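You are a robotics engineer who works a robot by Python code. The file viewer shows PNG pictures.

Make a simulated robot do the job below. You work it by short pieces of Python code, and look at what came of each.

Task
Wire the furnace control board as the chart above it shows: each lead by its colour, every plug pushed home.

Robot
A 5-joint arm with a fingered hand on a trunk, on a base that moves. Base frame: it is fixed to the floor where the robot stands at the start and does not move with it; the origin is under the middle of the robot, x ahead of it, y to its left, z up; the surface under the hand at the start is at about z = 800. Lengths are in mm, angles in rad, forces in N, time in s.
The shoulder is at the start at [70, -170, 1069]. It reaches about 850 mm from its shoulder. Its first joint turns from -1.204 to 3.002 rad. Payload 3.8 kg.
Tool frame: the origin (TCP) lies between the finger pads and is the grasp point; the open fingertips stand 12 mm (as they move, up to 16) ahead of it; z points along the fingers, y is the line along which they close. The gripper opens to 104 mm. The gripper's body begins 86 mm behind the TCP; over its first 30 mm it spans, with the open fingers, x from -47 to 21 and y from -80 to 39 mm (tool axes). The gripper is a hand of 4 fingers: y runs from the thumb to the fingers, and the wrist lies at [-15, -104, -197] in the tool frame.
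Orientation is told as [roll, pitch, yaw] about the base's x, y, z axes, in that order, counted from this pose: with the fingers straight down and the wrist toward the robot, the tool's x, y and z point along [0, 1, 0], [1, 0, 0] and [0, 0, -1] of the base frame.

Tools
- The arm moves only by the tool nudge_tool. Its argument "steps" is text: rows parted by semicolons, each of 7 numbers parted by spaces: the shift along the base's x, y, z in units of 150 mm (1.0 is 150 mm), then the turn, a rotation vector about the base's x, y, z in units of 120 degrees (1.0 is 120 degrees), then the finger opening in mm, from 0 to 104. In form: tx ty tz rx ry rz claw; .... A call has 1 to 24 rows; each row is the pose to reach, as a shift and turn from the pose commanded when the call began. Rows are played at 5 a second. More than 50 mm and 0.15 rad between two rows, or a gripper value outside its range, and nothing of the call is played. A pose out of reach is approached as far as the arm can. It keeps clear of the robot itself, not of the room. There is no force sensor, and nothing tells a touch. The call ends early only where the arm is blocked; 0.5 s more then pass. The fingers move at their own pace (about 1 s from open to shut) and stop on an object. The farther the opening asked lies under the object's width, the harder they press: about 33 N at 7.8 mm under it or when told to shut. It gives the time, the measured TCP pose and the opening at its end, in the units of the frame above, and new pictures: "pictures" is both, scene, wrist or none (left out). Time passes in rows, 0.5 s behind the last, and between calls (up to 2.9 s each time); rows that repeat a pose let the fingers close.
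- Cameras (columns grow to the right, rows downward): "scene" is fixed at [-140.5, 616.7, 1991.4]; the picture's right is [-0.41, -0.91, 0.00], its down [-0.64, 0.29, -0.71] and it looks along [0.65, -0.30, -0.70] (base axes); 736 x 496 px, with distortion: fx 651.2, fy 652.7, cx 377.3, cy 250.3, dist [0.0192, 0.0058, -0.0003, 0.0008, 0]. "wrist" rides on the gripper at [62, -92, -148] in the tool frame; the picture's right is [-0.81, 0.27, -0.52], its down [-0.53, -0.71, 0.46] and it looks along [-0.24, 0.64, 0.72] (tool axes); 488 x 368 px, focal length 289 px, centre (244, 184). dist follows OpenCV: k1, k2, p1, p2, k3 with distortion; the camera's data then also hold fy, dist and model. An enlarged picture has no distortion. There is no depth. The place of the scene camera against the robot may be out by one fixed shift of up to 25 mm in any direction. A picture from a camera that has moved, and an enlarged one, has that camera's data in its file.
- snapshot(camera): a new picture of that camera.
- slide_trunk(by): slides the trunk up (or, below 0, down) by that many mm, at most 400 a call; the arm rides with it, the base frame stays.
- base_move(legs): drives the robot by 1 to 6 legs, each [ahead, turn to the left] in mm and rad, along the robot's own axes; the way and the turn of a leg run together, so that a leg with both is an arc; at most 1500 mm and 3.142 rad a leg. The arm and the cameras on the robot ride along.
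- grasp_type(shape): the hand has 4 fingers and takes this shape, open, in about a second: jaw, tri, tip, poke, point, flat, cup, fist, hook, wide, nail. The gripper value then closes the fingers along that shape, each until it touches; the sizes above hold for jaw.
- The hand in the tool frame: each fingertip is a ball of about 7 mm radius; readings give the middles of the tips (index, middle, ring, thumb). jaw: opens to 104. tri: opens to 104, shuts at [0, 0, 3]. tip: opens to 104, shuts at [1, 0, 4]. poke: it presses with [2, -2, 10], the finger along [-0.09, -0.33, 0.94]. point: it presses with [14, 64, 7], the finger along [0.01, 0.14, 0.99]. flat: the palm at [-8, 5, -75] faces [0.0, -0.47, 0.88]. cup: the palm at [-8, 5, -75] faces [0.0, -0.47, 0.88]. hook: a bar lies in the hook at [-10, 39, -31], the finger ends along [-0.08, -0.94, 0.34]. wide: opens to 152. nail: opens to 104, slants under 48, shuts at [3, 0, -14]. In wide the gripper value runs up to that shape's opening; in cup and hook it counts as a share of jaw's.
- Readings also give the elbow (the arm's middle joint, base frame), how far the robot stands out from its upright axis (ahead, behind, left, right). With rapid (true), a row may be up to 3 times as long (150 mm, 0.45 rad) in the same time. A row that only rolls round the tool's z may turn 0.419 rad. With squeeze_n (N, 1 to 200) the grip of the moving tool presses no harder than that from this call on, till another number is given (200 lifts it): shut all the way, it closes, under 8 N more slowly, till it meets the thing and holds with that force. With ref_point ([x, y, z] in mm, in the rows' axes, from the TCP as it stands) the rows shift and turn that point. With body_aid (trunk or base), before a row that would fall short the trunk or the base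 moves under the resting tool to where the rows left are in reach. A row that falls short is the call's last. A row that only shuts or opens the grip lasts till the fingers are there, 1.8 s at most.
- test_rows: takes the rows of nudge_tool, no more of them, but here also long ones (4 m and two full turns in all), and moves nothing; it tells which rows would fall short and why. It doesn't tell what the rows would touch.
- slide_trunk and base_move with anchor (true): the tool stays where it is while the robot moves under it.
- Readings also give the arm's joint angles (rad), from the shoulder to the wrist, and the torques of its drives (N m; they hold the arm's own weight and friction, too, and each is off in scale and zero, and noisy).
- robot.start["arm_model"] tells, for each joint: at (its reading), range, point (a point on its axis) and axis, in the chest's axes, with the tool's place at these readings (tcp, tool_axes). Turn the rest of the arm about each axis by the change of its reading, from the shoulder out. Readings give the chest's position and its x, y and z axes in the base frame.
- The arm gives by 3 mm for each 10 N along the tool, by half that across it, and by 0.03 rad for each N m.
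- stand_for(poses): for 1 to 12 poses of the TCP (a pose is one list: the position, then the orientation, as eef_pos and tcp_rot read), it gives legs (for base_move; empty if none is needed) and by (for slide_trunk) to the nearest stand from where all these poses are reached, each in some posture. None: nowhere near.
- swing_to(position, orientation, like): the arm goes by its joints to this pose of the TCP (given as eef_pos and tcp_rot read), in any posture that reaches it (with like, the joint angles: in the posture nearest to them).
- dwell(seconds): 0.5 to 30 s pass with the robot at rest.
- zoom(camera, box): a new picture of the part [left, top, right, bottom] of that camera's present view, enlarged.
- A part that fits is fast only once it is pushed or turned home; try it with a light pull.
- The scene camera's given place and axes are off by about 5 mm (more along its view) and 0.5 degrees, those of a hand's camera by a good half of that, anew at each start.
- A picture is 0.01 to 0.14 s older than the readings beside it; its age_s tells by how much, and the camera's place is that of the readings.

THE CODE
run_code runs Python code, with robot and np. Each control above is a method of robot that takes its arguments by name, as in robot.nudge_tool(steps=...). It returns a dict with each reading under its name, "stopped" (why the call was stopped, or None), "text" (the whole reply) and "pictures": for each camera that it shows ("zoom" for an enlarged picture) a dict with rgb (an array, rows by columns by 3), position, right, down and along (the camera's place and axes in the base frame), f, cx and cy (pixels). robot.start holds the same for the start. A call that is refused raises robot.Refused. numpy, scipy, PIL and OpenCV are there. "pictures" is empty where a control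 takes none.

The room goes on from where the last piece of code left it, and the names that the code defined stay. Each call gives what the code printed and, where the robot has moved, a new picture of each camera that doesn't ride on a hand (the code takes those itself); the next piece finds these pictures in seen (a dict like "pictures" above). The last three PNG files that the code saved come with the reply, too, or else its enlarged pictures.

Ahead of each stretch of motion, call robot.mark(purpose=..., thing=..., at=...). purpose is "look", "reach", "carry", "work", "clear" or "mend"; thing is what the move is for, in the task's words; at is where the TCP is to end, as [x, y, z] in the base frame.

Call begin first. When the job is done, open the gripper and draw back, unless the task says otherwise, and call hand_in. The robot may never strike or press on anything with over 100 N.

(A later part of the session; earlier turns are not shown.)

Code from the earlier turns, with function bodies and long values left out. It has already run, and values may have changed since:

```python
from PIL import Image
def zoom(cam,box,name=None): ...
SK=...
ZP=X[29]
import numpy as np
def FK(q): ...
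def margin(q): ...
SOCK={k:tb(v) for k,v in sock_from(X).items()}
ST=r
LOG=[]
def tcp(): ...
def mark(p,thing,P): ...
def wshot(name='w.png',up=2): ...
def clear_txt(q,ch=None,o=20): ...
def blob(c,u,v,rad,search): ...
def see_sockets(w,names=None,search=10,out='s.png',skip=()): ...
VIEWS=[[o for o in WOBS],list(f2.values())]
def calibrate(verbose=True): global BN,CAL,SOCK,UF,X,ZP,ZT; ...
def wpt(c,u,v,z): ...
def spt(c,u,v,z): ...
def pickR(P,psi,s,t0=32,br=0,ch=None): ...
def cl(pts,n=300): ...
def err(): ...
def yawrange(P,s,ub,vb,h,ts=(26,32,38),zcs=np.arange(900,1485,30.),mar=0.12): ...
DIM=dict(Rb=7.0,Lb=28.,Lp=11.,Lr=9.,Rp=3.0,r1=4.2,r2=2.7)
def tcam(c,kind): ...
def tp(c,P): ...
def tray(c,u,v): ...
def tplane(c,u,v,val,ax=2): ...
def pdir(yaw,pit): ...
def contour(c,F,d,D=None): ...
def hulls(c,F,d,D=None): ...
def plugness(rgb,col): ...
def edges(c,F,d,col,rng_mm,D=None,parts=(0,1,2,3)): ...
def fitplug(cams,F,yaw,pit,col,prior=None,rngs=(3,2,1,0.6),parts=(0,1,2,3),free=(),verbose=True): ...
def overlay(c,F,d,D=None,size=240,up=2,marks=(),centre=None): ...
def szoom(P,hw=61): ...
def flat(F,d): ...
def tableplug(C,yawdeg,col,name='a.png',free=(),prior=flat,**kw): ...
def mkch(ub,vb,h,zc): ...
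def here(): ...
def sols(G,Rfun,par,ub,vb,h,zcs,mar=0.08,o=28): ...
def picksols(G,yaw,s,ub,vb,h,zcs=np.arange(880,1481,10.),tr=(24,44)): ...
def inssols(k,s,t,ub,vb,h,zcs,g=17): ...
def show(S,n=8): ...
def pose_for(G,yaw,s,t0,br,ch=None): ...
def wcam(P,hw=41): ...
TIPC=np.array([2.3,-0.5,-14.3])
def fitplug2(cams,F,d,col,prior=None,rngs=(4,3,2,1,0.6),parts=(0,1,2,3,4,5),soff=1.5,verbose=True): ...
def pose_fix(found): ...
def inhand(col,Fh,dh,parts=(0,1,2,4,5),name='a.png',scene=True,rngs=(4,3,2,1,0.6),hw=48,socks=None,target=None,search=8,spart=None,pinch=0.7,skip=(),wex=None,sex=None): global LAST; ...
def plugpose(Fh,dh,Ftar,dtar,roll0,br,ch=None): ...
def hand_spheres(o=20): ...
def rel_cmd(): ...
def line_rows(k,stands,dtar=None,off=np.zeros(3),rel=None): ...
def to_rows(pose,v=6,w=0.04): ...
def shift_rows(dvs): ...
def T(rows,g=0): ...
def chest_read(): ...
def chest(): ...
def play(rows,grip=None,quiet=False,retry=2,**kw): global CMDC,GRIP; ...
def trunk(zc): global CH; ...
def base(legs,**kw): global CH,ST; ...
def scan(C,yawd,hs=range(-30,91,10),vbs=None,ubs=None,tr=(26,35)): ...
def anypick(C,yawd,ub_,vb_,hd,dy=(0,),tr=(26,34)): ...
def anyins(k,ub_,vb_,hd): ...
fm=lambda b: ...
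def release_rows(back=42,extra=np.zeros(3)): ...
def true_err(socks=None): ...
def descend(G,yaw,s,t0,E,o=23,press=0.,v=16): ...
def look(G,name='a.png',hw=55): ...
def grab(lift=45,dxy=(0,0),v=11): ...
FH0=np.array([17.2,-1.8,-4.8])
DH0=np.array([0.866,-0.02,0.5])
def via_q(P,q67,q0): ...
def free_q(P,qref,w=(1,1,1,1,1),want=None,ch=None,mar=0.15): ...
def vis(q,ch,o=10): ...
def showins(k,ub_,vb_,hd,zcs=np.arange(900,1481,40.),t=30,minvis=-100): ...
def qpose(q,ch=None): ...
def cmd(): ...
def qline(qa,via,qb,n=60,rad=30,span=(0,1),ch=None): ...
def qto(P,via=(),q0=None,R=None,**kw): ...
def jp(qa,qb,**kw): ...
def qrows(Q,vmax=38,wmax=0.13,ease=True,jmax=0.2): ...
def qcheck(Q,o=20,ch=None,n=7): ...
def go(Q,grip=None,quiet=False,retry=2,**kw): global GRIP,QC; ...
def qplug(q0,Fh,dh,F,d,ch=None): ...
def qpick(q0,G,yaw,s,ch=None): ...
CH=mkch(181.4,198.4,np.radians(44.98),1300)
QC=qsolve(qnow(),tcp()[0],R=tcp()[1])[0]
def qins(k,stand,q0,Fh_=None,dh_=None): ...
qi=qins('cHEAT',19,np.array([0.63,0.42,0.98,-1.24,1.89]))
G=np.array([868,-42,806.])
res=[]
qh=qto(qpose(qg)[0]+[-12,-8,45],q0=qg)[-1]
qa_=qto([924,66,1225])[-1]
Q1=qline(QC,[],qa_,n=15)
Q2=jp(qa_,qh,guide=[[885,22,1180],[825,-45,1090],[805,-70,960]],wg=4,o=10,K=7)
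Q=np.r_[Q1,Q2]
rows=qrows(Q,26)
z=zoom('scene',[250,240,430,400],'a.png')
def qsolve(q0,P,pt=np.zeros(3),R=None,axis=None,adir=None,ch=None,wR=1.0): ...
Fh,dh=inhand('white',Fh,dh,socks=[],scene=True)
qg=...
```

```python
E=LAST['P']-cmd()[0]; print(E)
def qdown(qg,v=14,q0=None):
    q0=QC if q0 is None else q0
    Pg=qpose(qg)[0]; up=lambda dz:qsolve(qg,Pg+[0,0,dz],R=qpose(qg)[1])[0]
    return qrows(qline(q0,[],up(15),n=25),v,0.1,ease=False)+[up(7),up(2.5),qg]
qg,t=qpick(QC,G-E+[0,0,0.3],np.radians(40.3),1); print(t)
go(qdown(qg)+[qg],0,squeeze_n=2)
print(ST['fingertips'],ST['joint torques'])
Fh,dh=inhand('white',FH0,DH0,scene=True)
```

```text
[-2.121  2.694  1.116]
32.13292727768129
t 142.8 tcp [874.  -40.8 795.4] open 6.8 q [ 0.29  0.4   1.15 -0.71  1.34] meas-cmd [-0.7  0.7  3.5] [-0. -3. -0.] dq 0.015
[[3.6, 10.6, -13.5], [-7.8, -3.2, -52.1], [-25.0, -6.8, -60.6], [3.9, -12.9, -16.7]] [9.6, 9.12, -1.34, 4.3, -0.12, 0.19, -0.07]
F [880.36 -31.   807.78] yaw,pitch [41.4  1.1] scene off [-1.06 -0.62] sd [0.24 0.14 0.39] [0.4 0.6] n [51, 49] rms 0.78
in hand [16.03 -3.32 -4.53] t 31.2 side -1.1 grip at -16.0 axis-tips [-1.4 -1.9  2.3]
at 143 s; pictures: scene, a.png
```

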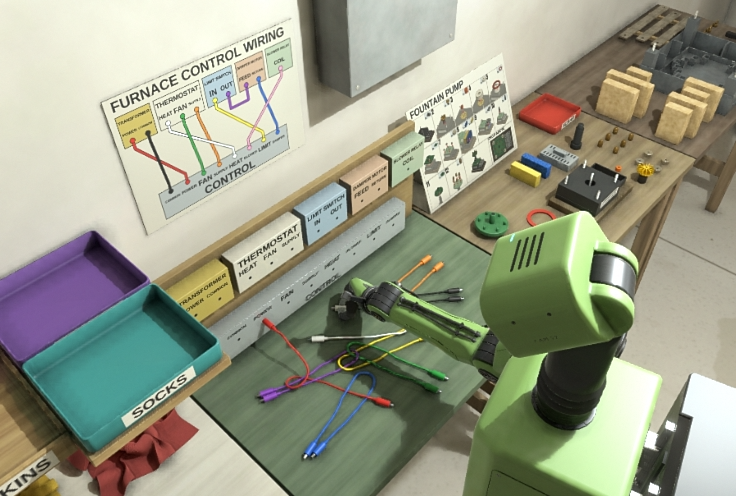

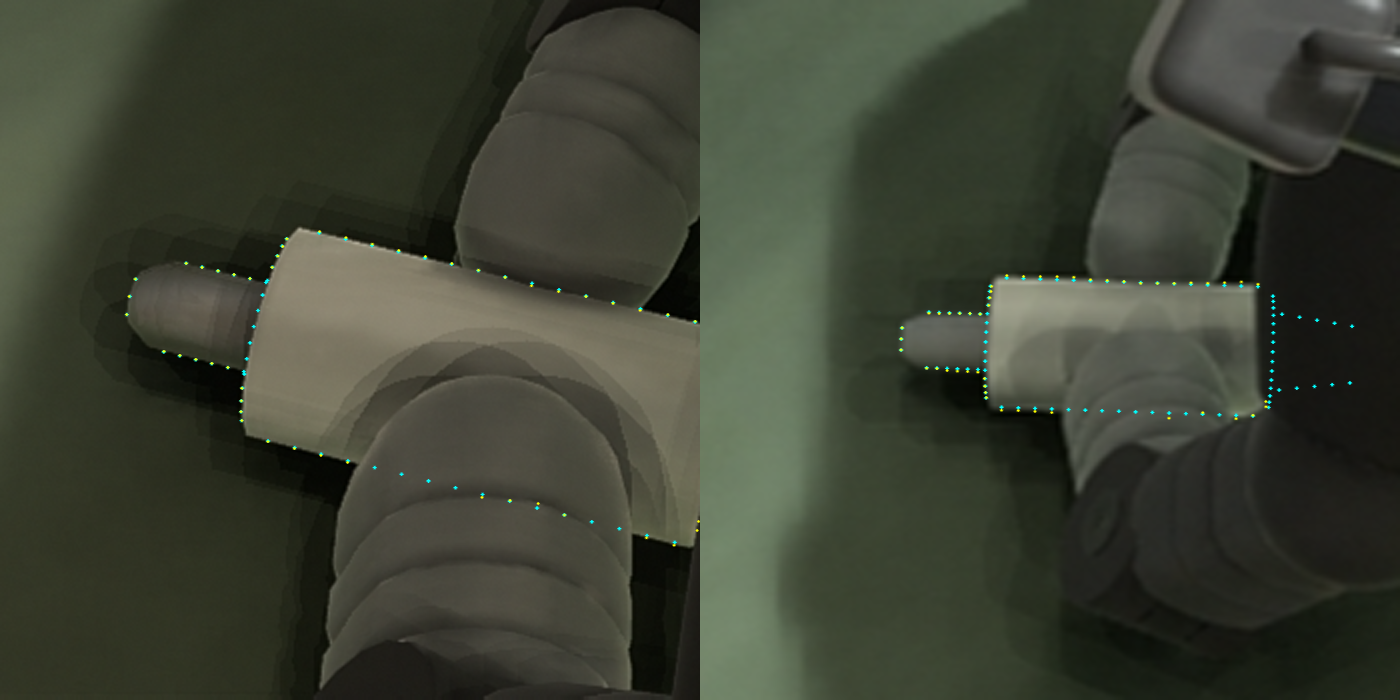

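View /workdir/runs/start0/top.png

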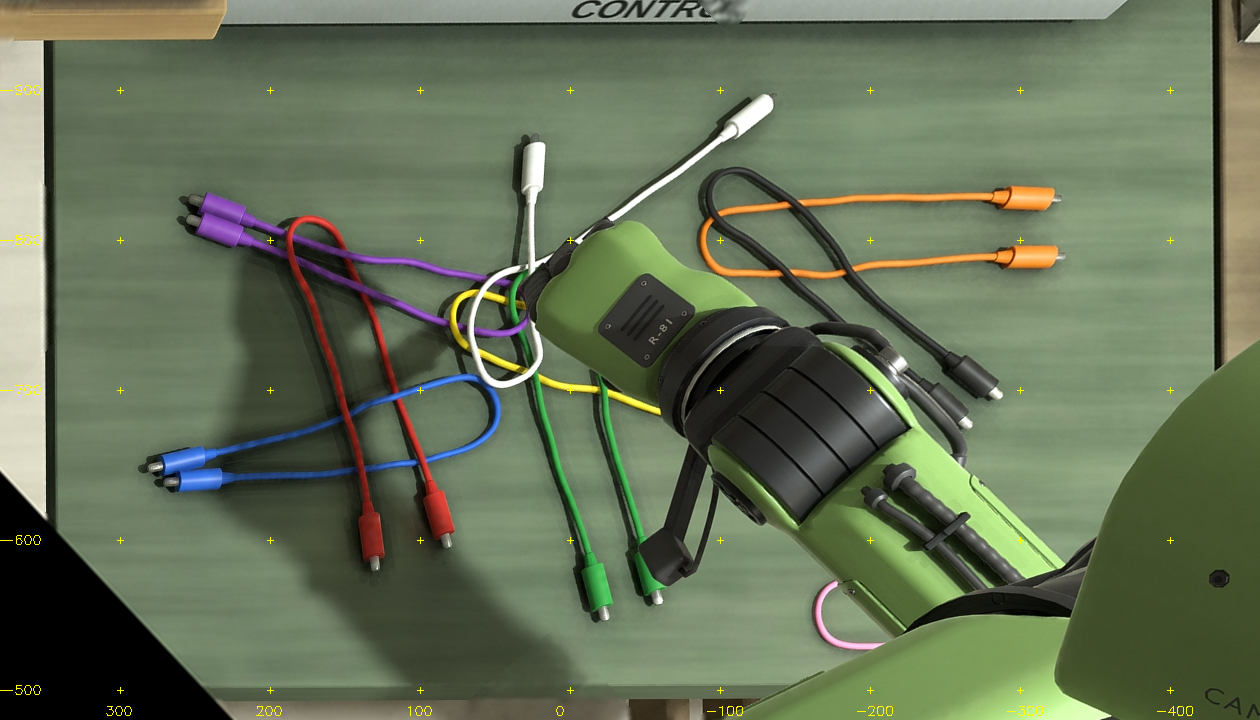

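View /workdir/runs/start0/chart.png

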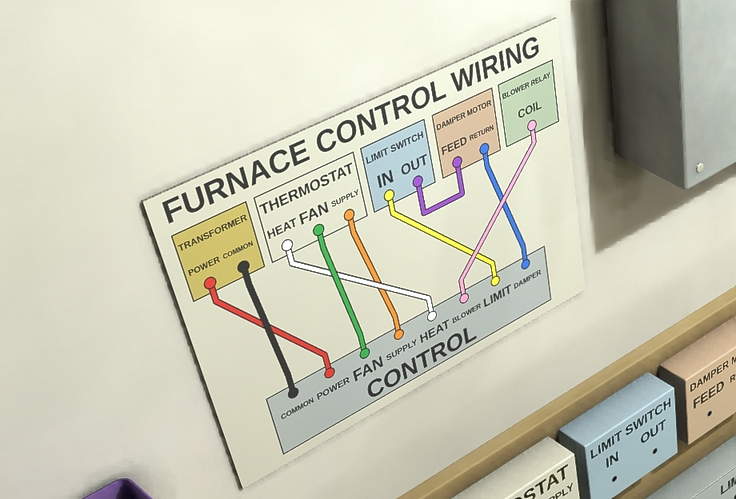

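View /workdir/runs/start0/board.png

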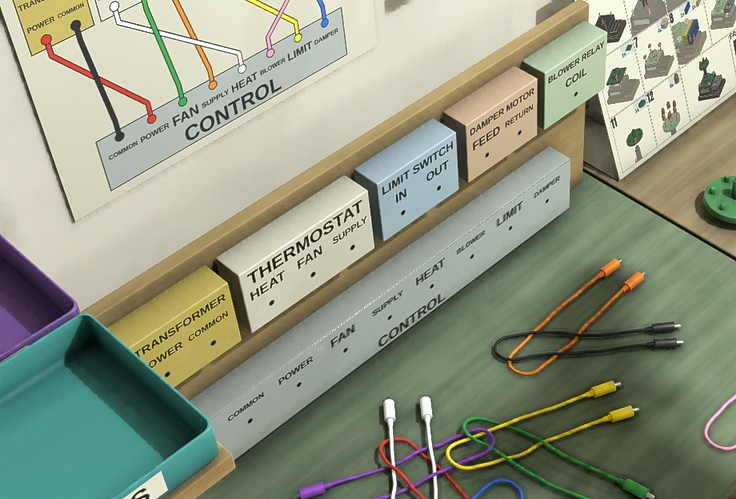

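```python
import inspect
import types
fs={k:v for k,v in globals().items() if isinstance(v,types.FunctionType)}
print(sorted(fs.keys()))
print(Fh,dh,QC,here(),DIM)
print(SOCK,BN)
s=robot.snapshot(camera='scene')['pictures']['scene']; Image.fromarray(s['rgb']).resize((1472,992),Image.LANCZOS).save('a.png')
```

```text
['FK', 'IK', 'R2rpy', 'Rx', 'Ry', 'Rz', 'T', 'T2W', 'W2T', 'anyins', 'anypick', 'base', 'best', 'blob', 'body_pts', 'boxes', 'calibrate', 'camR', 'camat', 'check', 'chest', 'chest_read', 'cl', 'clear', 'clear_txt', 'cmd', 'contour', 'corr', 'curve', 'dark', 'dense', 'descend', 'edges', 'err', 'ex', 'feas_map', 'fitplug', 'fitplug2', 'fixS', 'fixW', 'fk', 'flat', 'fm', 'free_q', 'fromC', 'go', 'grab', 'hand_spheres', 'here', 'hulls', 'ik', 'inhand', 'inssols', 'jp', 'jplan', 'least_squares', 'line_rows', 'look', 'margin', 'mark', 'mkch', 'mv', 'nrm', 'onplane', 'overlay', 'pdir', 'pickR', 'picksols', 'play', 'plugness', 'plugpose', 'pn', 'pose_fix', 'pose_for', 'proj', 'project', 'qcheck', 'qcmd', 'qdown', 'qins', 'qline', 'qnow', 'qpick', 'qplug', 'qpose', 'qrows', 'qsolve', 'qto', 'ray', 'rel_cmd', 'release_rows', 'report', 'resample', 'resid', 'rod', 'rpy2R', 'rv', 'scan', 'see_sockets', 'shift_rows', 'show', 'showins', 'sock_from', 'sols', 'solve_pos', 'splev', 'splprep', 'spt', 'sstep', 'standsearch', 'steps_of', 'strip', 'szoom', 'tableplug', 'tb', 'tcam', 'tcp', 'toC', 'to_rows', 'toolR', 'topmosaic', 'topview', 'tp', 'tplane', 'tray', 'tri', 'true_err', 'trunk', 'upd', 'via_q', 'vis', 'wcam', 'wpt', 'wshot', 'wzoom', 'yawrange', 'zoom', 'zoom2']
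[16.034 -3.319 -4.528] [ 0.856 -0.019  0.517] [ 0.292  0.399  1.137 -0.699  1.336] (np.float64(182.689874097894), np.float64(197.5257195964506), 0.24510715722636264, np.float64(1300.0)) {'Rb': 6.4, 'Lb': 28, 'Lp': 8.6, 'Lr': 9.0, 'Rp': 2.75, 'r1': 3.9, 'r2': 2.65}
{'tPOWER': array([ 933.607,  283.035, 1014.685]), 'tCOMMON': array([ 933.921,  225.05 , 1014.685]), 'hHEAT': array([ 934.343,  147.154, 1014.685]), 'hFAN': array([ 934.657,   89.188, 1014.685]), 'hSUPPLY': array([ 934.971,   31.161, 1014.685]), 'IN': array([ 935.394,  -46.837, 1014.685]), 'OUT': array([ 935.708, -104.928, 1014.685]), 'FEED': array([ 936.152, -186.89 , 1014.685]), 'RETURN': array([ 936.466, -244.851, 1014.685]), 'COIL': array([ 937.04 , -350.842, 1014.685]), 'cCOMMON': array([933.87 , 206.043, 864.724]), 'cPOWER': array([934.26 , 134.062, 864.724]), 'cFAN': array([934.65 ,  62.082, 864.724]), 'cSUPPLY': array([935.04 ,  -9.898, 864.724]), 'cHEAT': array([935.429, -81.879, 864.724]), 'cBLOWER': array([ 935.819, -153.859,  864.724]), 'cLIMIT': array([ 936.209, -225.839,  864.724]), 'cDAMPER': array([ 936.599, -297.82 ,  864.724])} [1.    0.005 0.   ]
at 143 s; pictures: a.png
```

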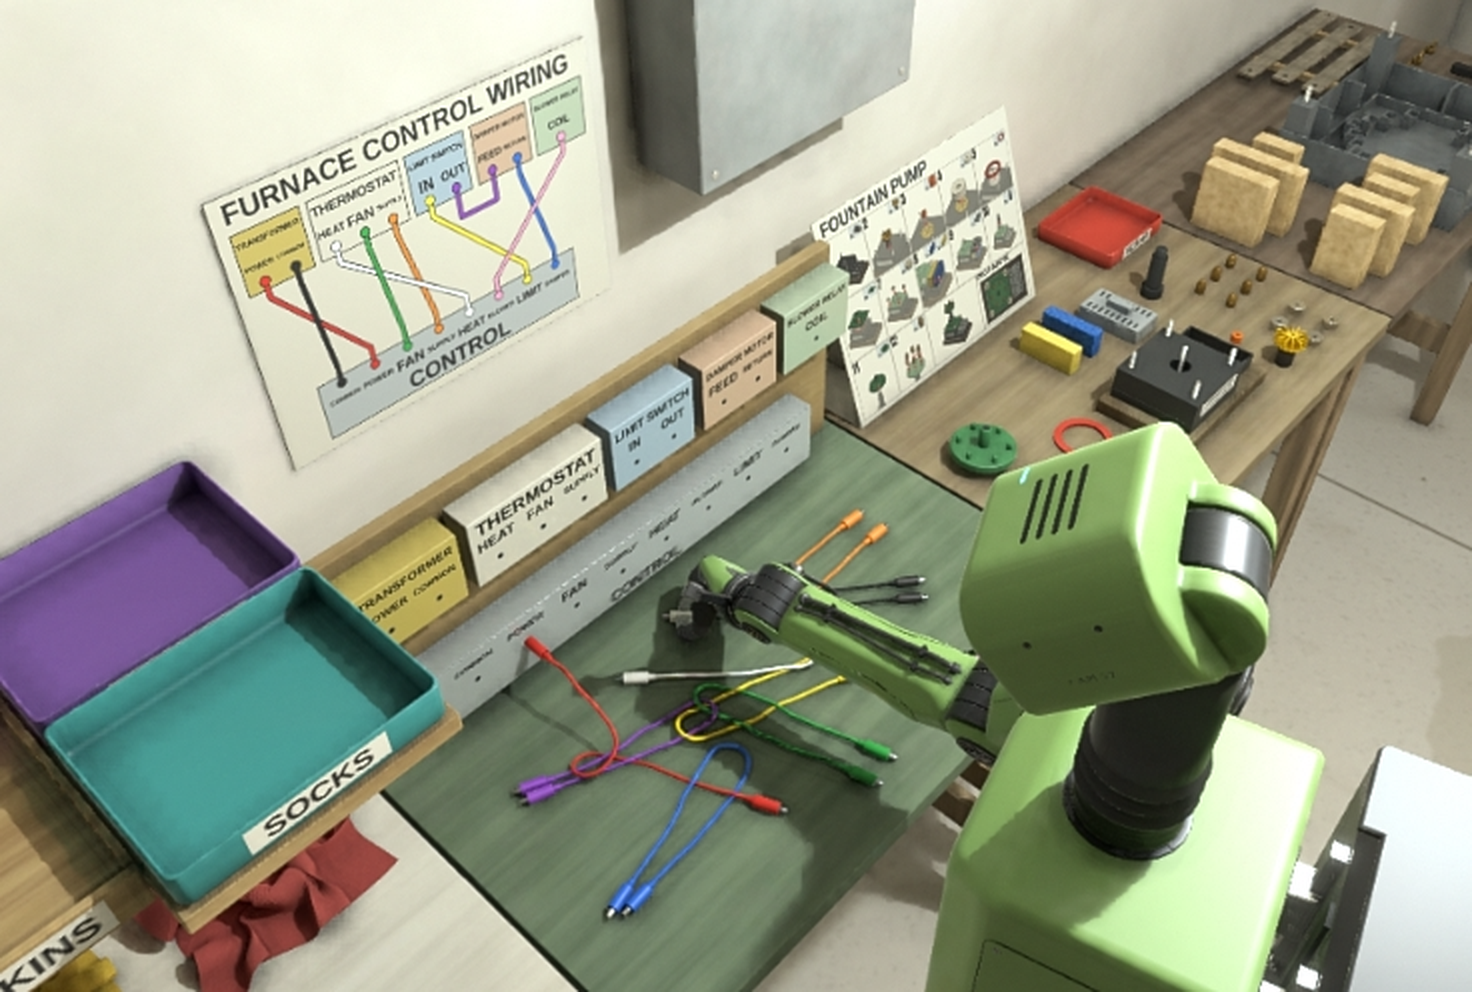

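```python
qb=qins('cHEAT',19,np.array([0.63,0.42,0.98,-1.24,1.89])); print(qb,qpose(qb)[0],cmd()[0])
P0=cmd()[0]
Q=qline(QC,[P0+[0,0,30],qpose(qb)[0]+[-18,0,0]],qb,n=80,rad=25,span=(0.1,0.85)); qcheck(Q,13)
rows=qrows(Q,16,0.09); print(len(rows)); print(vis(qb,chest()))
for q in rows: 
    P,R=qpose(q); print((P+R@Fh).round(0),(R@dh).round(2))
```

```text
[ 0.55   0.425  1.042 -1.224  1.943] [904.983 -80.504 852.259] [874.76  -41.416 791.851]
margins [1.44 0.8  1.01 0.75 1.04] clear {'table': (-2, 0), 'strip': (27, 1), 'dev': (34, 12), 'back': (69, 1)} path [(874, -41, 791), (874, -41, 807), (876, -45, 821), (879, -55, 832), (883, -67, 841), (889, -77, 850), (904, -80, 852)]
12
[4, 0, 5]
[881. -32. 813.] [0.75 0.66 0.02]
[882. -33. 824.] [0.8  0.6  0.03]
[884. -37. 831.] [0.84 0.54 0.04]
[886. -41. 837.] [0.88 0.48 0.04]
[888. -46. 842.] [0.91 0.41 0.04]
[889. -52. 846.] [0.94 0.34 0.04]
[891. -58. 850.] [0.96 0.26 0.04]
[893. -64. 853.] [0.98 0.18 0.03]
[896. -71. 857.] [0.99 0.1  0.02]
[901. -78. 862.] [1.   0.02 0.  ]
[911. -82. 865.] [1. 0. 0.]
[916. -82. 865.] [1.   0.01 0.  ]
at 143 s; pictures: none, as the robot has not moved
```

```python
mark('carry','white lead plug to CONTROL HEAT',qpose(qb)[0])
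ok=go([QC]+rows,0,squeeze_n=6)
Fh1,dh1=inhand('white',Fh,dh,socks=['cHEAT','cSUPPLY','cBLOWER','cLIMIT'],target='cHEAT')
```

```text
t 146.0 tcp [902.9 -80.9 854. ] open 5.5 q [ 0.55  0.43  1.04 -1.23  1.94] meas-cmd [-2.1 -0.3  1.7] [-1.  5. -1.] dq 0.01
cHEAT off mm [ 0.86 -0.3 ] size mm [1.8 6.6] dist 180
cSUPPLY off mm [ 0.9 -0.3] size mm [1.8 7.8] dist 156
cBLOWER off mm [ 0.86 -0.34] size mm [1.6 6.7] dist 204
cLIMIT off mm [ 0.8  -0.43] size mm [1.3 7.2] dist 228
pose fix [ 0.77  0.51 -0.07] [ 0.7  0.1 -0.3] rms 0.27 ['cHEAT', 'cSUPPLY', 'cBLOWER', 'cLIMIT']
F [916.12 -82.11 865.34] yaw,pitch [0.1 3.9] scene off [-0.16  0.53] sd [0.06 0.06 0.29] [0.2 0.5] n [52, 37] rms 0.84
in hand [16.45 -2.72 -3.32] t 27.2 side -2.5 grip at -17.0 axis-tips [-1.5  0.2  3. ]
pin tip - socket [-10.73  -0.22   1.2 ]  front face - socket [-19.31  -0.23   0.62]
at 146 s; pictures: scene, s.png, a.png
```

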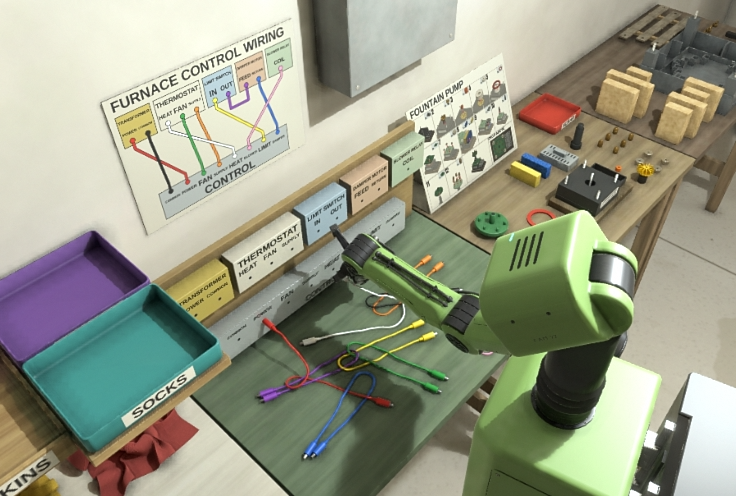

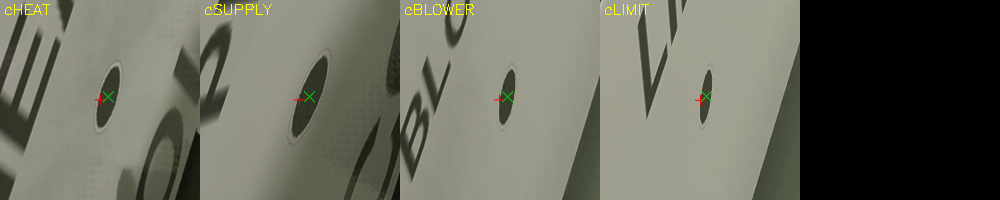

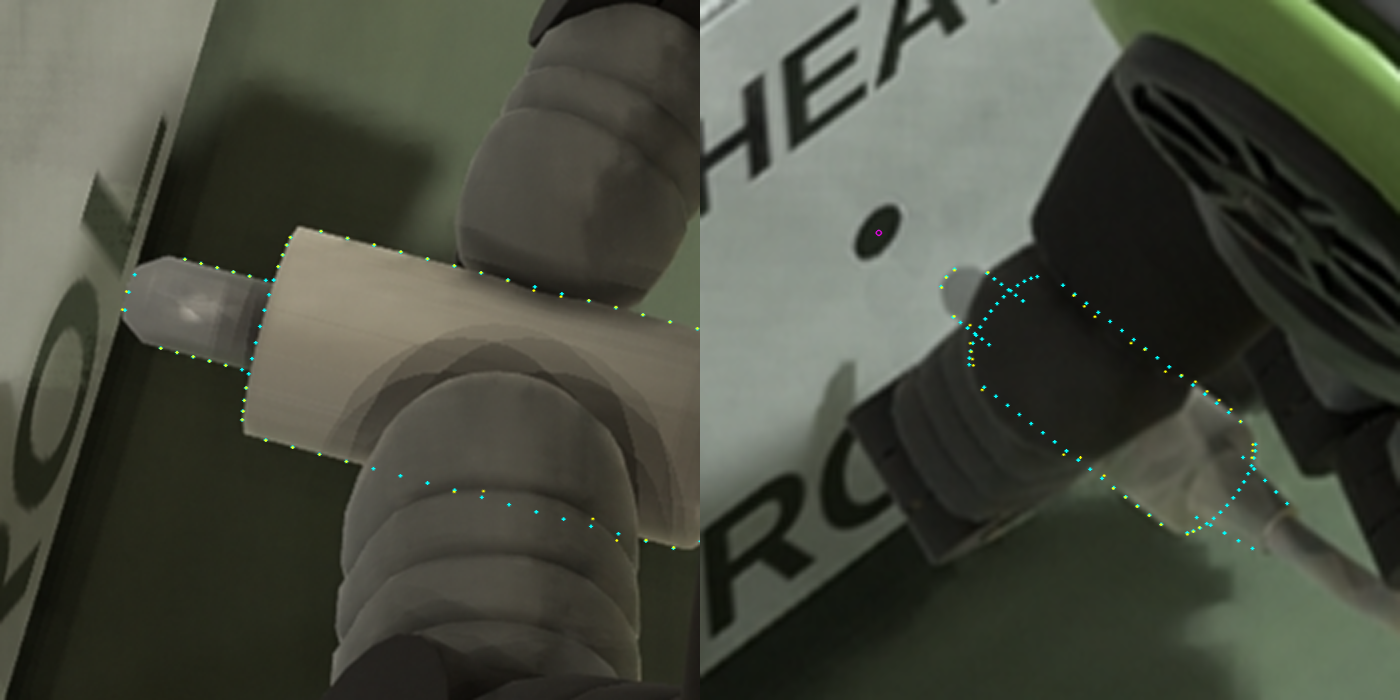

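```python
def push_rows(k,alpha=0.,bias=1.5,over=7.5,ss=None,off=np.zeros(3),q0=None,verbose=True):
    Fr,dr=rel_cmd(); dt=BN+alpha*(LAST['d']-BN); dt/=np.linalg.norm(dt); q=QC if q0 is None else q0
    s0=(SOCK[k]-LAST['F'])@BN
    ss=ss or [x for x in (30,22,15,11.5,9,6.5,4) if x<s0-2]+[1.5,-1,-3.5,-over*0.8,-over]
    rows=[]
    for s in ss:
        R=qpose(q)[1]; up=-R[:,2]-(-R[:,2]@BN)*BN; up/=np.linalg.norm(up)
        w=np.clip((6.5-s)/5,0,1); lat=dt-(dt@BN)*BN
        F=SOCK[k]-BN*s-lat*DIM['Lp']*(1-w)+w*(lat*17+bias*up)+off
        q=qplug(q,Fr,dr,F,dt); rows.append(q)
    if verbose: print(ss,'clear at flush',clear_txt(rows[-4],o=13),'margin',margin(np.array(rows)).min().round(2))
    return rows
for a in (0,0.5,1): push_rows('cHEAT',a)
```

```text
[15, 11.5, 9, 6.5, 4, 1.5, -1, -3.5, -6.0, -7.5] clear at flush {'table': (53, 0), 'strip': (7, 1), 'dev': (2, 12), 'back': (44, 12), 'wall': (67, 12)} margin 0.38
[15, 11.5, 9, 6.5, 4, 1.5, -1, -3.5, -6.0, -7.5] clear at flush {'table': (53, 0), 'strip': (7, 1), 'dev': (8, 12), 'back': (49, 1), 'wall': (72, 1)} margin 0.42
[15, 11.5, 9, 6.5, 4, 1.5, -1, -3.5, -6.0, -7.5] clear at flush {'table': (53, 0), 'strip': (7, 1), 'dev': (14, 12), 'back': (49, 1), 'wall': (72, 1)} margin 0.46
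at 146 s; pictures: none, as the robot has not moved
```

```python
rows=push_rows('cHEAT',0.45)
mark('work','push white plug home in CONTROL HEAT',qpose(rows[-4])[0])
ok=go(rows,0,squeeze_n=16)
def seat(k,col,**kw):
    P,R=tcp(); return inhand(col,R.T@(SOCK[k]-BN*0.8-P),R.T@BN,parts=(0,1,2),socks=kw.pop('socks',near(k)),target=k,skip=(k,),**kw)
def near(k,n=4):
    row=[x for x in SK if (x[0]=='c' and x!='COIL')==(k[0]=='c') and x not in DONE]
    return sorted(row,key=lambda x:abs(SOCK[x][1]-SOCK[k][1]))[:n]
DONE={'cPOWER'}
Fh2,dh2=seat('cHEAT','white')
```

```text
[15, 11.5, 9, 6.5, 4, 1.5, -1, -3.5, -6.0, -7.5] clear at flush {'table': (53, 0), 'strip': (7, 1), 'dev': (7, 12), 'back': (49, 1), 'wall': (72, 1)} margin 0.42
t 148.4 tcp [927.6 -79.8 855.3] open 5.7 q [ 0.7   0.41  0.81 -1.17  1.88] meas-cmd [-3.8  0.7  1.3] [-1.  1. -3.] dq 0.017
F [938.05 -81.88 870.83] yaw,pitch [1.6 2.7] scene off [-0.4  3.5] sd [0.07 0.15 0.62] [0.4 1.1] n [32, 30] rms 1.2
in hand [16.4  -4.42 -8.2 ] t 27.1 side -4.1 grip at -15.8 axis-tips [ 0.6 -1.3 -1.4]
pin tip - socket [11.21  0.23  6.51]  front face - socket [ 2.62 -0.    6.11]
at 148 s; pictures: scene, s.png, a.png
```

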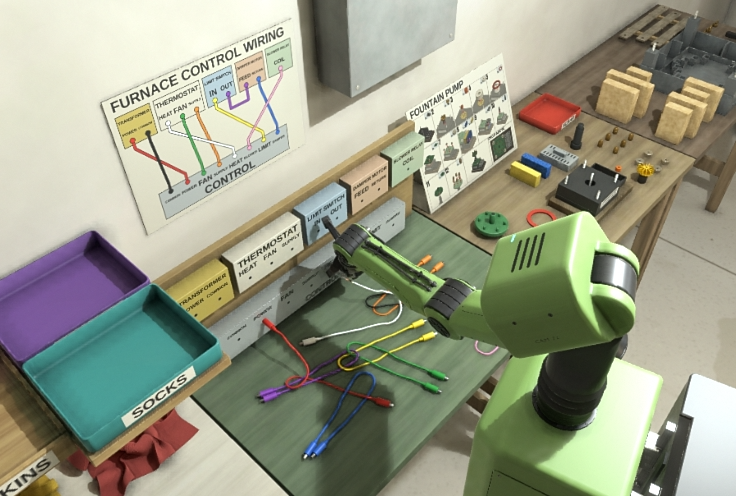

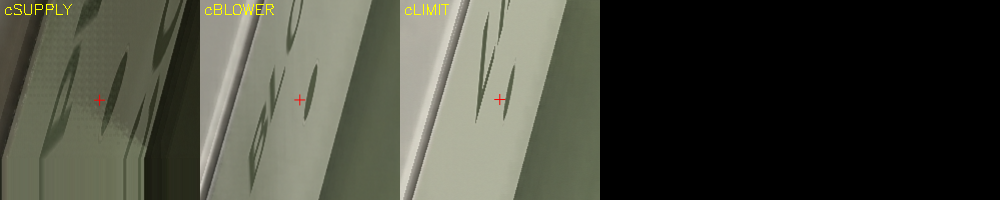

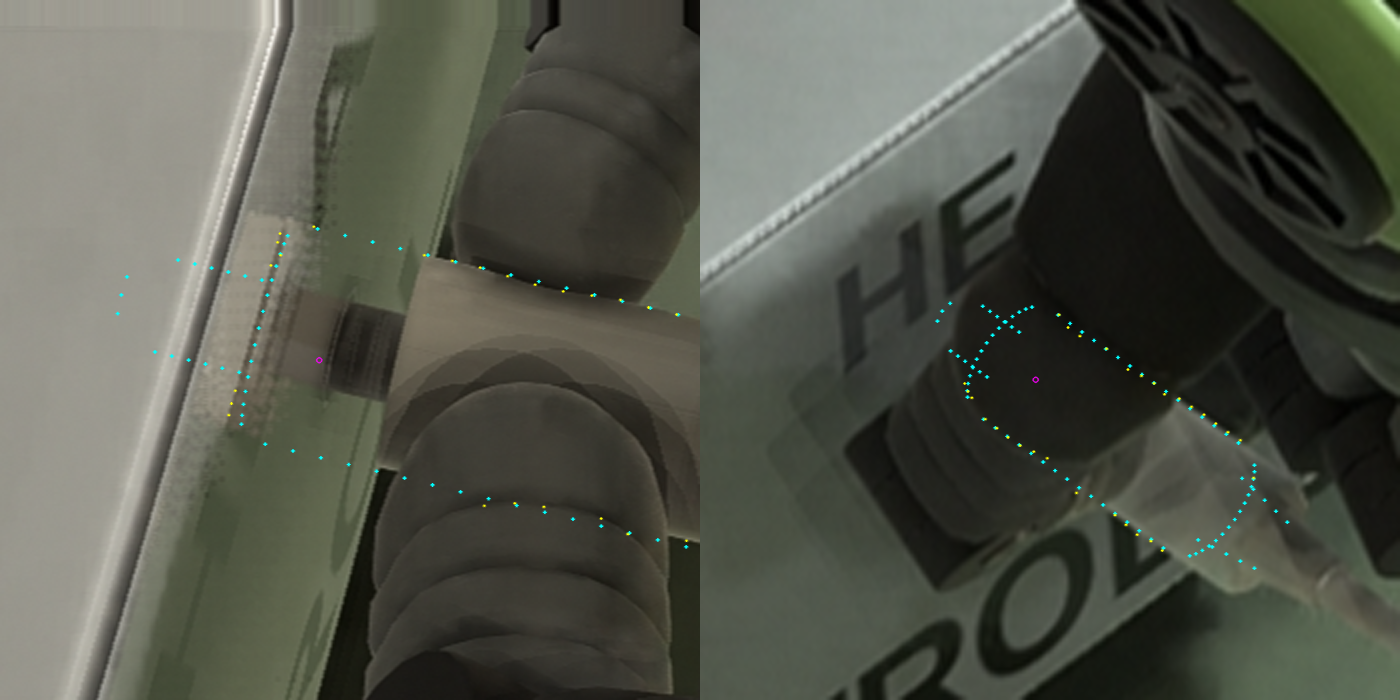

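```python
P,R=tcp()
Fh2,dh2=inhand('white',R.T@(SOCK['cHEAT']-BN*5.5-P),R.T@BN,parts=(0,1,2),target='cHEAT',rngs=(2,1.5,1,0.6))
print(ST['fingertips'],ST['opening']); print(ST['text'])
print(LOG[-2]['fingertips'])
```

```text
F [930.69 -82.7  867.05] yaw,pitch [2.6 6.8] scene off [-1.33  0.69] sd [0.08 0.09 0.46] [0.3 0.9] n [39, 32] rms 1.03
in hand [ 8.48 -2.   -8.96] t 23.6 side -6.6 grip at -8.1 axis-tips [-0.7  0.9  1.8]
pin tip - socket [ 3.79 -0.43  3.35]  front face - socket [-4.74 -0.82  2.33]
[[2.7, 8.5, -13.0], [-7.5, -1.8, -58.2], [-25.2, -4.4, -65.3], [0.8, -12.5, -15.0]] 5.7
clock: 148.4
eef_pos: [887.5, 281.2, 855.3]
tcp_rot: [0.494, 0.399, -1.208]
opening: 5.7
shape: nail
fingertips: [[2.7, 8.5, -13.0], [-7.5, -1.8, -58.2], [-25.2, -4.4, -65.3], [0.8, -12.5, -15.0]]
joint angles: [0.7, 0.41, 0.0, 0.81, 0.0, -1.166, 1.885]
joint torques: [16.91, 8.74, -1.49, 7.59, -0.11, 1.81, 0.15]
elbow: [509.9, 183.2, 1077.9]
joints allow a turn about the tool's z of: [0.0, -0.524]
trunk travel left (down, up): [-753.0, 187.0]
robot x, y, heading: [91.7, 254.6, 0.639]
stands out: [666.0, 272.0, 309.0, 510.0]
chest position: [89.9, 250.9, 1299.9]
chest axes: [[0.8029, 0.5961, 0.0011], [-0.5961, 0.8029, -0.0003], [-0.0011, -0.0005, 1.0]]
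[[2.7, 8.5, -13.0], [-7.7, -3.2, -54.0], [-25.2, -5.9, -61.5], [3.1, -12.9, -15.2]]
at 148 s; pictures: a.png
```

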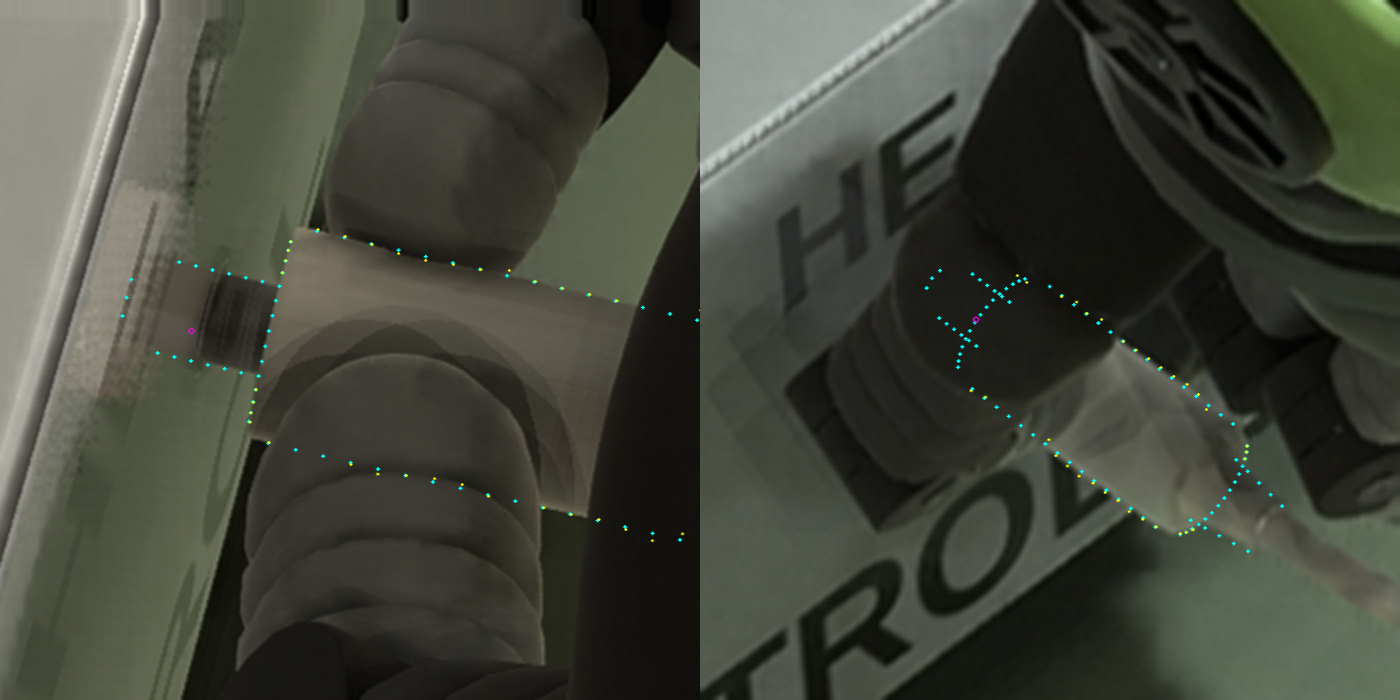

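```python
P0,R0=cmd()
def shifts(dvs,q0=None,R=None):
    q=QC if q0 is None else q0; P0,R0=qpose(q); out=[]
    for dv in dvs: q=qsolve(q,P0+np.array(dv,float),R=R0 if R is None else R)[0]; out.append(q)
    return out
rows=shifts([[0,0.2,0.5],[0,0.4,1],[0,0.5,1.4],[1.5,0.5,1.4],[3,0.5,1.4],[4.5,0.5,1.4],[6,0.5,1.4]])
print(clear_txt(rows[-1],o=13))
ok=go(rows,0,squeeze_n=33)
P,R=tcp(); print(ST['fingertips'],ST['joint torques'] if 'joint torques' in ST else '')
look(SOCK['cHEAT']-BN*6,hw=45)
```

```text
{'table': (54, 2), 'strip': (-4, 1), 'dev': (-4, 12), 'back': (37, 1), 'wall': (59, 1)}
t 150.2 tcp [930.  -79.3 855.2] open 4.0 q [ 0.73  0.41  0.75 -1.15  1.87] meas-cmd [-7.3  0.7 -0.2] [-4.  9. -3.] dq 0.017
[[2.9, 8.4, -12.3], [-7.5, -1.8, -58.2], [-25.2, -4.4, -65.3], [2.5, -11.8, -15.2]] [20.16, 10.05, -1.52, 9.41, -0.16, 3.11, 0.4]
at 150 s; pictures: scene, a.png
```

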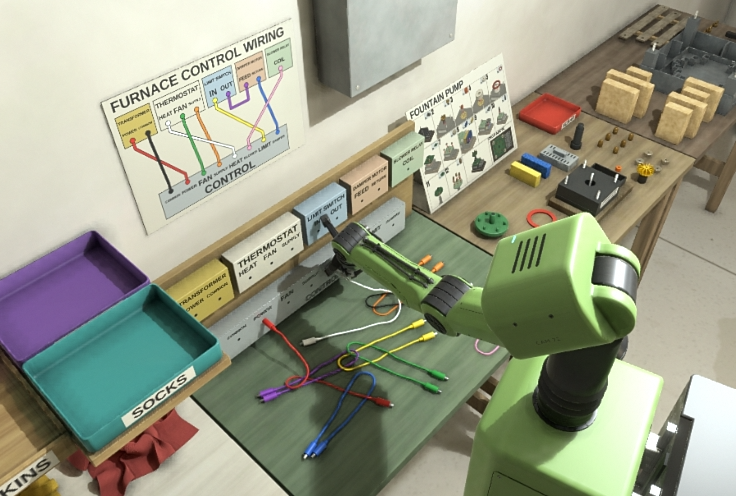

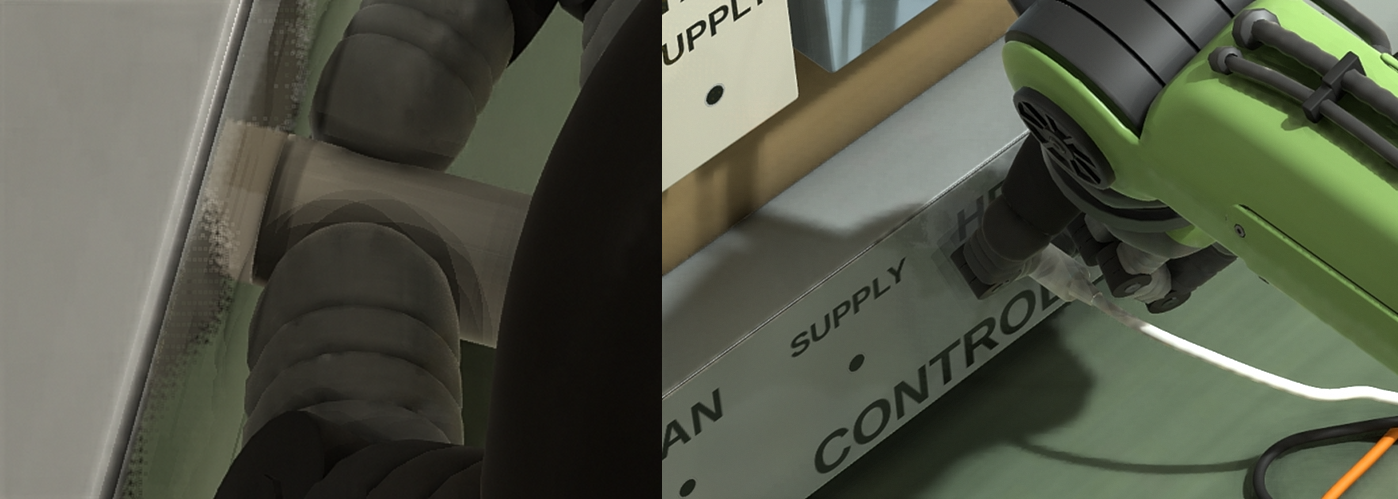

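```python
rows=shifts([[-3,0,0],[-6,0,-0.5],[-8,0,-1],[-10,0,-1],[-12,0,-1]])
mark('work','light pull on white plug in CONTROL HEAT',qpose(rows[-1])[0])
ok=go(rows,0,squeeze_n=9)
print(ST['fingertips'],ST['joint torques'])
look(SOCK['cHEAT']-BN*6,hw=45)
```

```text
t 151.6 tcp [926.6 -80.1 856.3] open 4.2 q [ 0.68  0.41  0.85 -1.18  1.89] meas-cmd [ 1.3 -0.1  1.9] [0. 1. 3.] dq 0.007
[[3.9, 9.3, -11.3], [-7.6, -1.8, -58.5], [-24.7, -4.0, -66.4], [4.5, -12.8, -15.1]] [13.94, 9.74, -1.41, 5.21, -0.08, -0.66, -0.02]
at 152 s; pictures: scene, a.png
```

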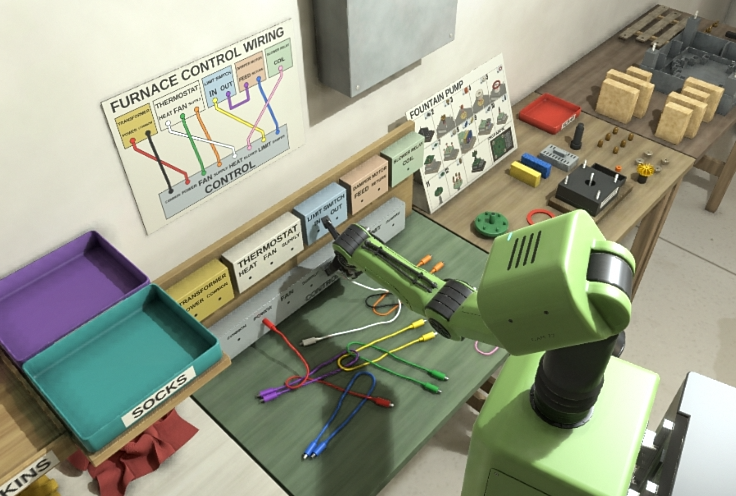

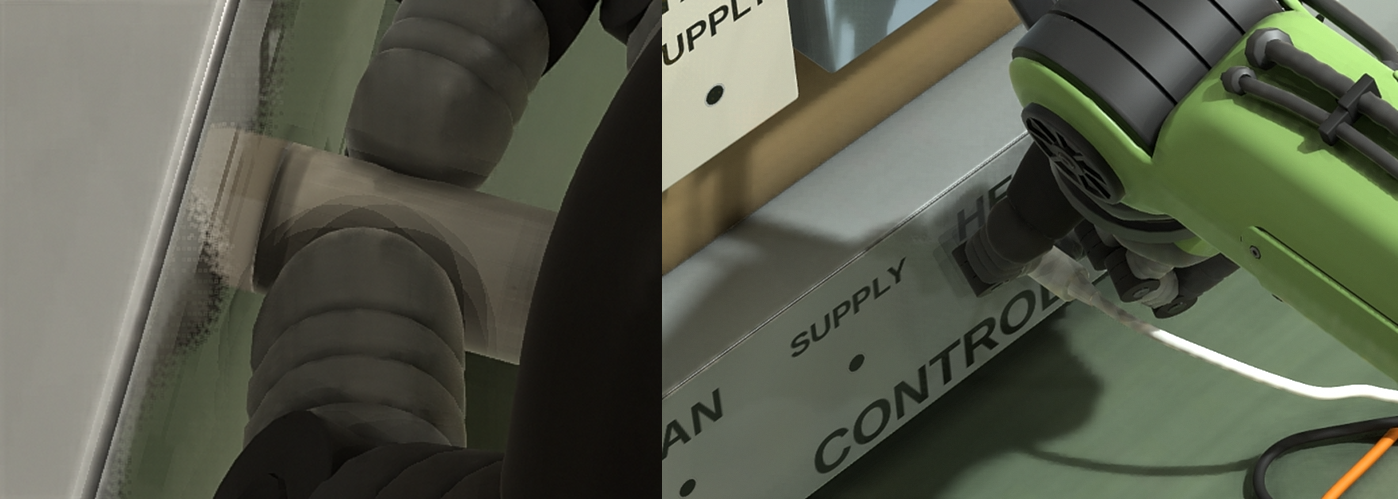

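```python
DONE.add('cHEAT')
z=zoom('scene',[270,290,393,373],'b.png')
```

```text
at 152 s; pictures: b.png
```

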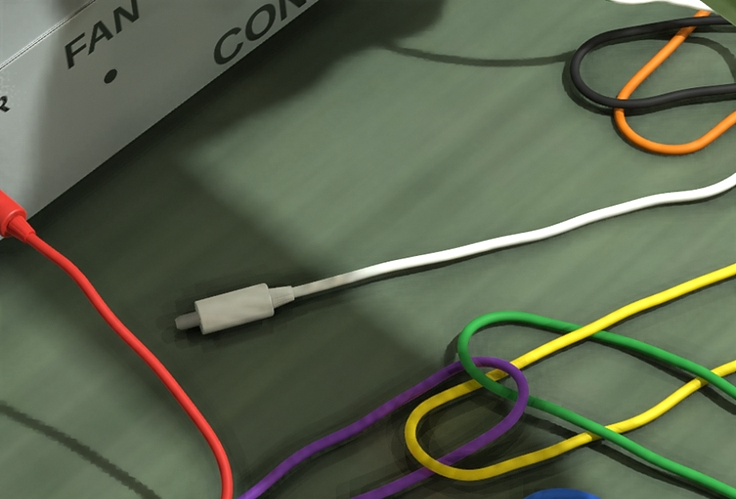

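```python
def rough(z,p_front,p_rear):
    A=spt(z,*p_front,ZP);B=spt(z,*p_rear,ZP); d=A-B; return (A+B)/2,np.degrees(np.arctan2(d[1],d[0]))
C,yw=rough(z,(199,317),(272,300)); print(C,yw)
F,d,im=tableplug(C,yw,'white'); yaw=np.arctan2(d[1],d[0]); G=np.r_[(F-17*d)[:2],806.]
ub,vb,h,zc=here()
S=picksols(G,yaw,1,ub,vb,h,tr=(26,38)); show(S,14)
showins('hHEAT',ub,vb,np.degrees(h))
```

```text
[852.39   78.241 807.624] 59.60675902423827
F [859.489  90.88  807.758] yaw,pitch [62.7  0.5] [] sd [0.16 0.1  0.16] [0.5 0.5] n [54] rms 0.77
   zc 1220 roll 41 br 0 mar 0.14 [ 0.91  0.12  1.36 -1.87  2.07] vis [-2, 0, 6] {'dev': 13}
   zc 1260 roll 41 br 0 mar 0.22 [ 0.84  0.11  1.34 -1.78  2.08] vis [-2, 0, 6] {'dev': 13}
   zc 1300 roll 41 br 0 mar 0.32 [ 0.78  0.11  1.3  -1.69  2.09] vis [-2, 0, 6] {'dev': 13}
   zc 1340 roll 41 br 0 mar 0.42 [ 0.74  0.11  1.25 -1.58  2.09] vis [-2, 0, 6] {'dev': 13}
   zc 1380 roll 41 br 0 mar 0.49 [ 0.7   0.1   1.17 -1.47  2.1 ] vis [-2, 0, 6] {'dev': 13}
   zc 1420 roll 41 br 0 mar 0.49 [ 0.68  0.1   1.06 -1.34  2.1 ] vis [-2, 0, 6] {'dev': 13}
   zc 1460 roll 41 br 0 mar 0.48 [ 0.68  0.1   0.92 -1.2   2.11] vis [-2, 0, 6] {'dev': 13}
at 152 s; pictures: a.png
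```

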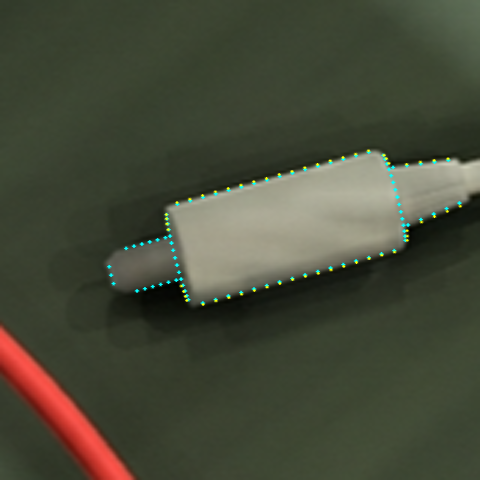

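```python
for dy in (0,-6,-12):
    print('dy',dy); show(picksols(G,yaw+np.radians(dy),1,ub,vb,h,tr=(10,55)),10)
scan(G,62.7,hs=range(-10,61,8),vbs=[120,197,280],ubs=[183])
```

```text
dy 0
   zc 1140 par 14.1 br 0 mar 0.53 [ 0.46  0.26  1.65 -1.47  0.76]
   zc 1170 par 14.9 br 0 mar 0.62 [ 0.42  0.25  1.6  -1.37  0.78]
   zc 1200 par 15.7 br 0 mar 0.64 [ 0.39  0.25  1.54 -1.27  0.8 ]
   zc 1230 par 16.6 br 0 mar 0.64 [ 0.36  0.24  1.46 -1.17  0.81]
   zc 1260 par 17.6 br 0 mar 0.63 [ 0.35  0.23  1.38 -1.06  0.82]
   zc 1290 par 18.5 br 0 mar 0.62 [ 0.34  0.22  1.28 -0.94  0.83]
   zc 1320 par 19.5 br 0 mar 0.61 [ 0.35  0.21  1.16 -0.82  0.84]
   zc 1350 par 20.4 br 0 mar 0.60 [ 0.37  0.2   1.02 -0.69  0.84]
   zc 1380 par 21.2 br 0 mar 0.46 [ 0.41  0.19  0.84 -0.54  0.83]
   zc 1410 par 21.9 br 0 mar 0.19 [ 0.5   0.18  0.56 -0.34  0.82]
dy -6
   zc 1140 par 20.3 br 0 mar 0.58 [ 0.42  0.27  1.68 -1.43  0.92]
   zc 1170 par 21.3 br 0 mar 0.66 [ 0.38  0.26  1.63 -1.32  0.94]
   zc 1200 par 22.5 br 0 mar 0.65 [ 0.35  0.25  1.57 -1.21  0.96]
   zc 1230 par 23.7 br 0 mar 0.64 [ 0.32  0.25  1.49 -1.1   0.98]
   zc 1260 par 24.9 br 0 mar 0.63 [ 0.3   0.24  1.4  -0.98  0.99]
   zc 1290 par 26.2 br 0 mar 0.63 [ 0.3   0.23  1.3  -0.86  1.  ]
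   zc 1320 par 27.4 br 0 mar 0.62 [ 0.3   0.22  1.18 -0.73  1.01]
   zc 1350 par 28.5 br 0 mar 0.60 [ 0.33  0.21  1.03 -0.59  1.01]
   zc 1380 par 29.4 br 0 mar 0.47 [ 0.37  0.19  0.84 -0.43  1.  ]
   zc 1410 par 30.1 br 0 mar 0.19 [ 0.46  0.18  0.56 -0.24  0.99]
dy -12
   zc 1140 par 28.6 br 0 mar 0.66 [ 0.36  0.28  1.72 -1.34  1.1 ]
   zc 1150 par 29.2 br 0 mar 0.68 [ 0.35  0.28  1.71 -1.3   1.11]
   zc 1170 par 30.3 br 0 mar 0.67 [ 0.32  0.27  1.67 -1.22  1.13]
   zc 1190 par 31.5 br 0 mar 0.67 [ 0.29  0.27  1.62 -1.13  1.15]
   zc 1210 par 32.7 br 0 mar 0.66 [ 0.27  0.26  1.57 -1.05  1.16]
   zc 1220 par 33.4 br 0 mar 0.66 [ 0.26  0.26  1.55 -1.    1.17]
   zc 1240 par 34.7 br 0 mar 0.65 [ 0.24  0.25  1.49 -0.91  1.18]
   zc 1260 par 36.1 br 0 mar 0.65 [ 0.23  0.25  1.42 -0.82  1.2 ]
   zc 1280 par 37.4 br 0 mar 0.64 [ 0.23  0.24  1.35 -0.72  1.21]
   zc 1300 par 38.6 br 0 mar 0.63 [ 0.23  0.23  1.26 -0.63  1.22]
  ub183 vb120  | h-2: br0 z1340 t34 m0.25 n4 | h6: br0 z1360 t33 m0.37 n14 | h14: br0 z1160 t28 m0.52 n14 | h22: br0 z1280 t26 m0.66 n8 | h30: br0 z1340 t26 m0.78 n6 | h38: br1 z1140 t34 m0.09 n1 | h46: br0 z1340 t31 m0.96 n3 | h54: br0 z1340 t26 m0.78 n6
  ub183 vb197  | h-10: br0 z1320 t27 m0.22 n13 | h-2: br0 z1240 t26 m0.34 n7 | h22: br1 z1080 t33 m0.13 n2 | h46: br0 z1360 t33 m0.81 n12
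  ub183 vb280  | h30: br1 z1140 t34 m0.19 n1 | h38: br0 z1220 t34 m0.47 n1 | h46: br0 z1340 t32 m0.68 n5
at 152 s; pictures: none, as the robot has not moved
```

```python
for t in (24,20,15): print(t); showins('hHEAT',ub,vb,np.degrees(h),zcs=[1300.],t=t)
qg,t=qpick(np.array([0.3,0.23,1.3,-0.86,1.]),G,yaw-np.radians(5),1); print(qg,t)
Pg,Rg=qpose(qg); qh=qsolve(qg,Pg+[0,0,32],R=Rg)[0]
P0,R0=cmd()
qr=shifts([-R0[:,2]*40+[-8,0,0]])[0]
Q=np.vstack([qline(QC,[],qr,n=15),qline(qr,[qpose(qr)[0]+[-30,25,10],Pg+[-5,-10,75]],qh,n=70,rad=40)]); qcheck(Q,25); rows=qrows(Q,30,0.12); print(len(rows))
for q in rows: P,R=qpose(q); print((P+R@TIPC).round(0),q.round(2))
import pickle
```

```text
24
   zc 1300 roll 38 br 0 mar 0.27 [ 0.84  0.11  1.21 -1.74  2.  ] vis [-4, 1, 6] {'dev': 13}
20
   zc 1300 roll 37 br 0 mar 0.24 [ 0.89  0.11  1.14 -1.76  1.95] vis [-5, 2, 6] {'dev': 13}
15
   zc 1300 roll 36 br 0 mar 0.21 [ 0.95  0.11  1.04 -1.79  1.89] vis [-6, 3, 6] {'dev': 12}
[ 0.305  0.223  1.259 -0.833  0.971] 25.106577982206442
margins [1.45 0.64 0.82 0.57 1.07] clear {'table': (30, 1), 'strip': (6, 1), 'dev': (7, 12), 'back': (48, 1), 'wall': (71, 1)} path [(925, -80, 854), (897, -92, 886), (871, -63, 893), (861, -21, 886), (855, 20, 877), (851, 61, 862), (854, 78, 824)]
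13
[912. -88. 878.] [ 0.63  0.43  0.96 -1.25  1.91]
[894. -96. 899.] [ 0.56  0.46  1.13 -1.37  1.93]
[874. -80. 906.] [ 0.47  0.46  1.32 -1.43  1.89]
[864. -59. 906.] [ 0.41  0.44  1.41 -1.42  1.81]
[860. -40. 903.] [ 0.38  0.42  1.45 -1.39  1.72]
[857. -23. 899.] [ 0.36  0.4   1.48 -1.35  1.63]
[855.  -6. 896.] [ 0.34  0.38  1.5  -1.3   1.53]
[853.  12. 892.] [ 0.32  0.35  1.52 -1.26  1.43]
[851.  29. 888.] [ 0.31  0.33  1.53 -1.21  1.32]
[849.  48. 882.] [ 0.3   0.29  1.52 -1.16  1.21]
[848.  66. 869.] [ 0.3   0.26  1.49 -1.09  1.09]
[851.  74. 848.] [ 0.3   0.24  1.42 -0.99  1.01]
[852.  76. 838.] [ 0.3   0.23  1.38 -0.95  0.98]
at 152 s; pictures: none, as the robot has not moved
```

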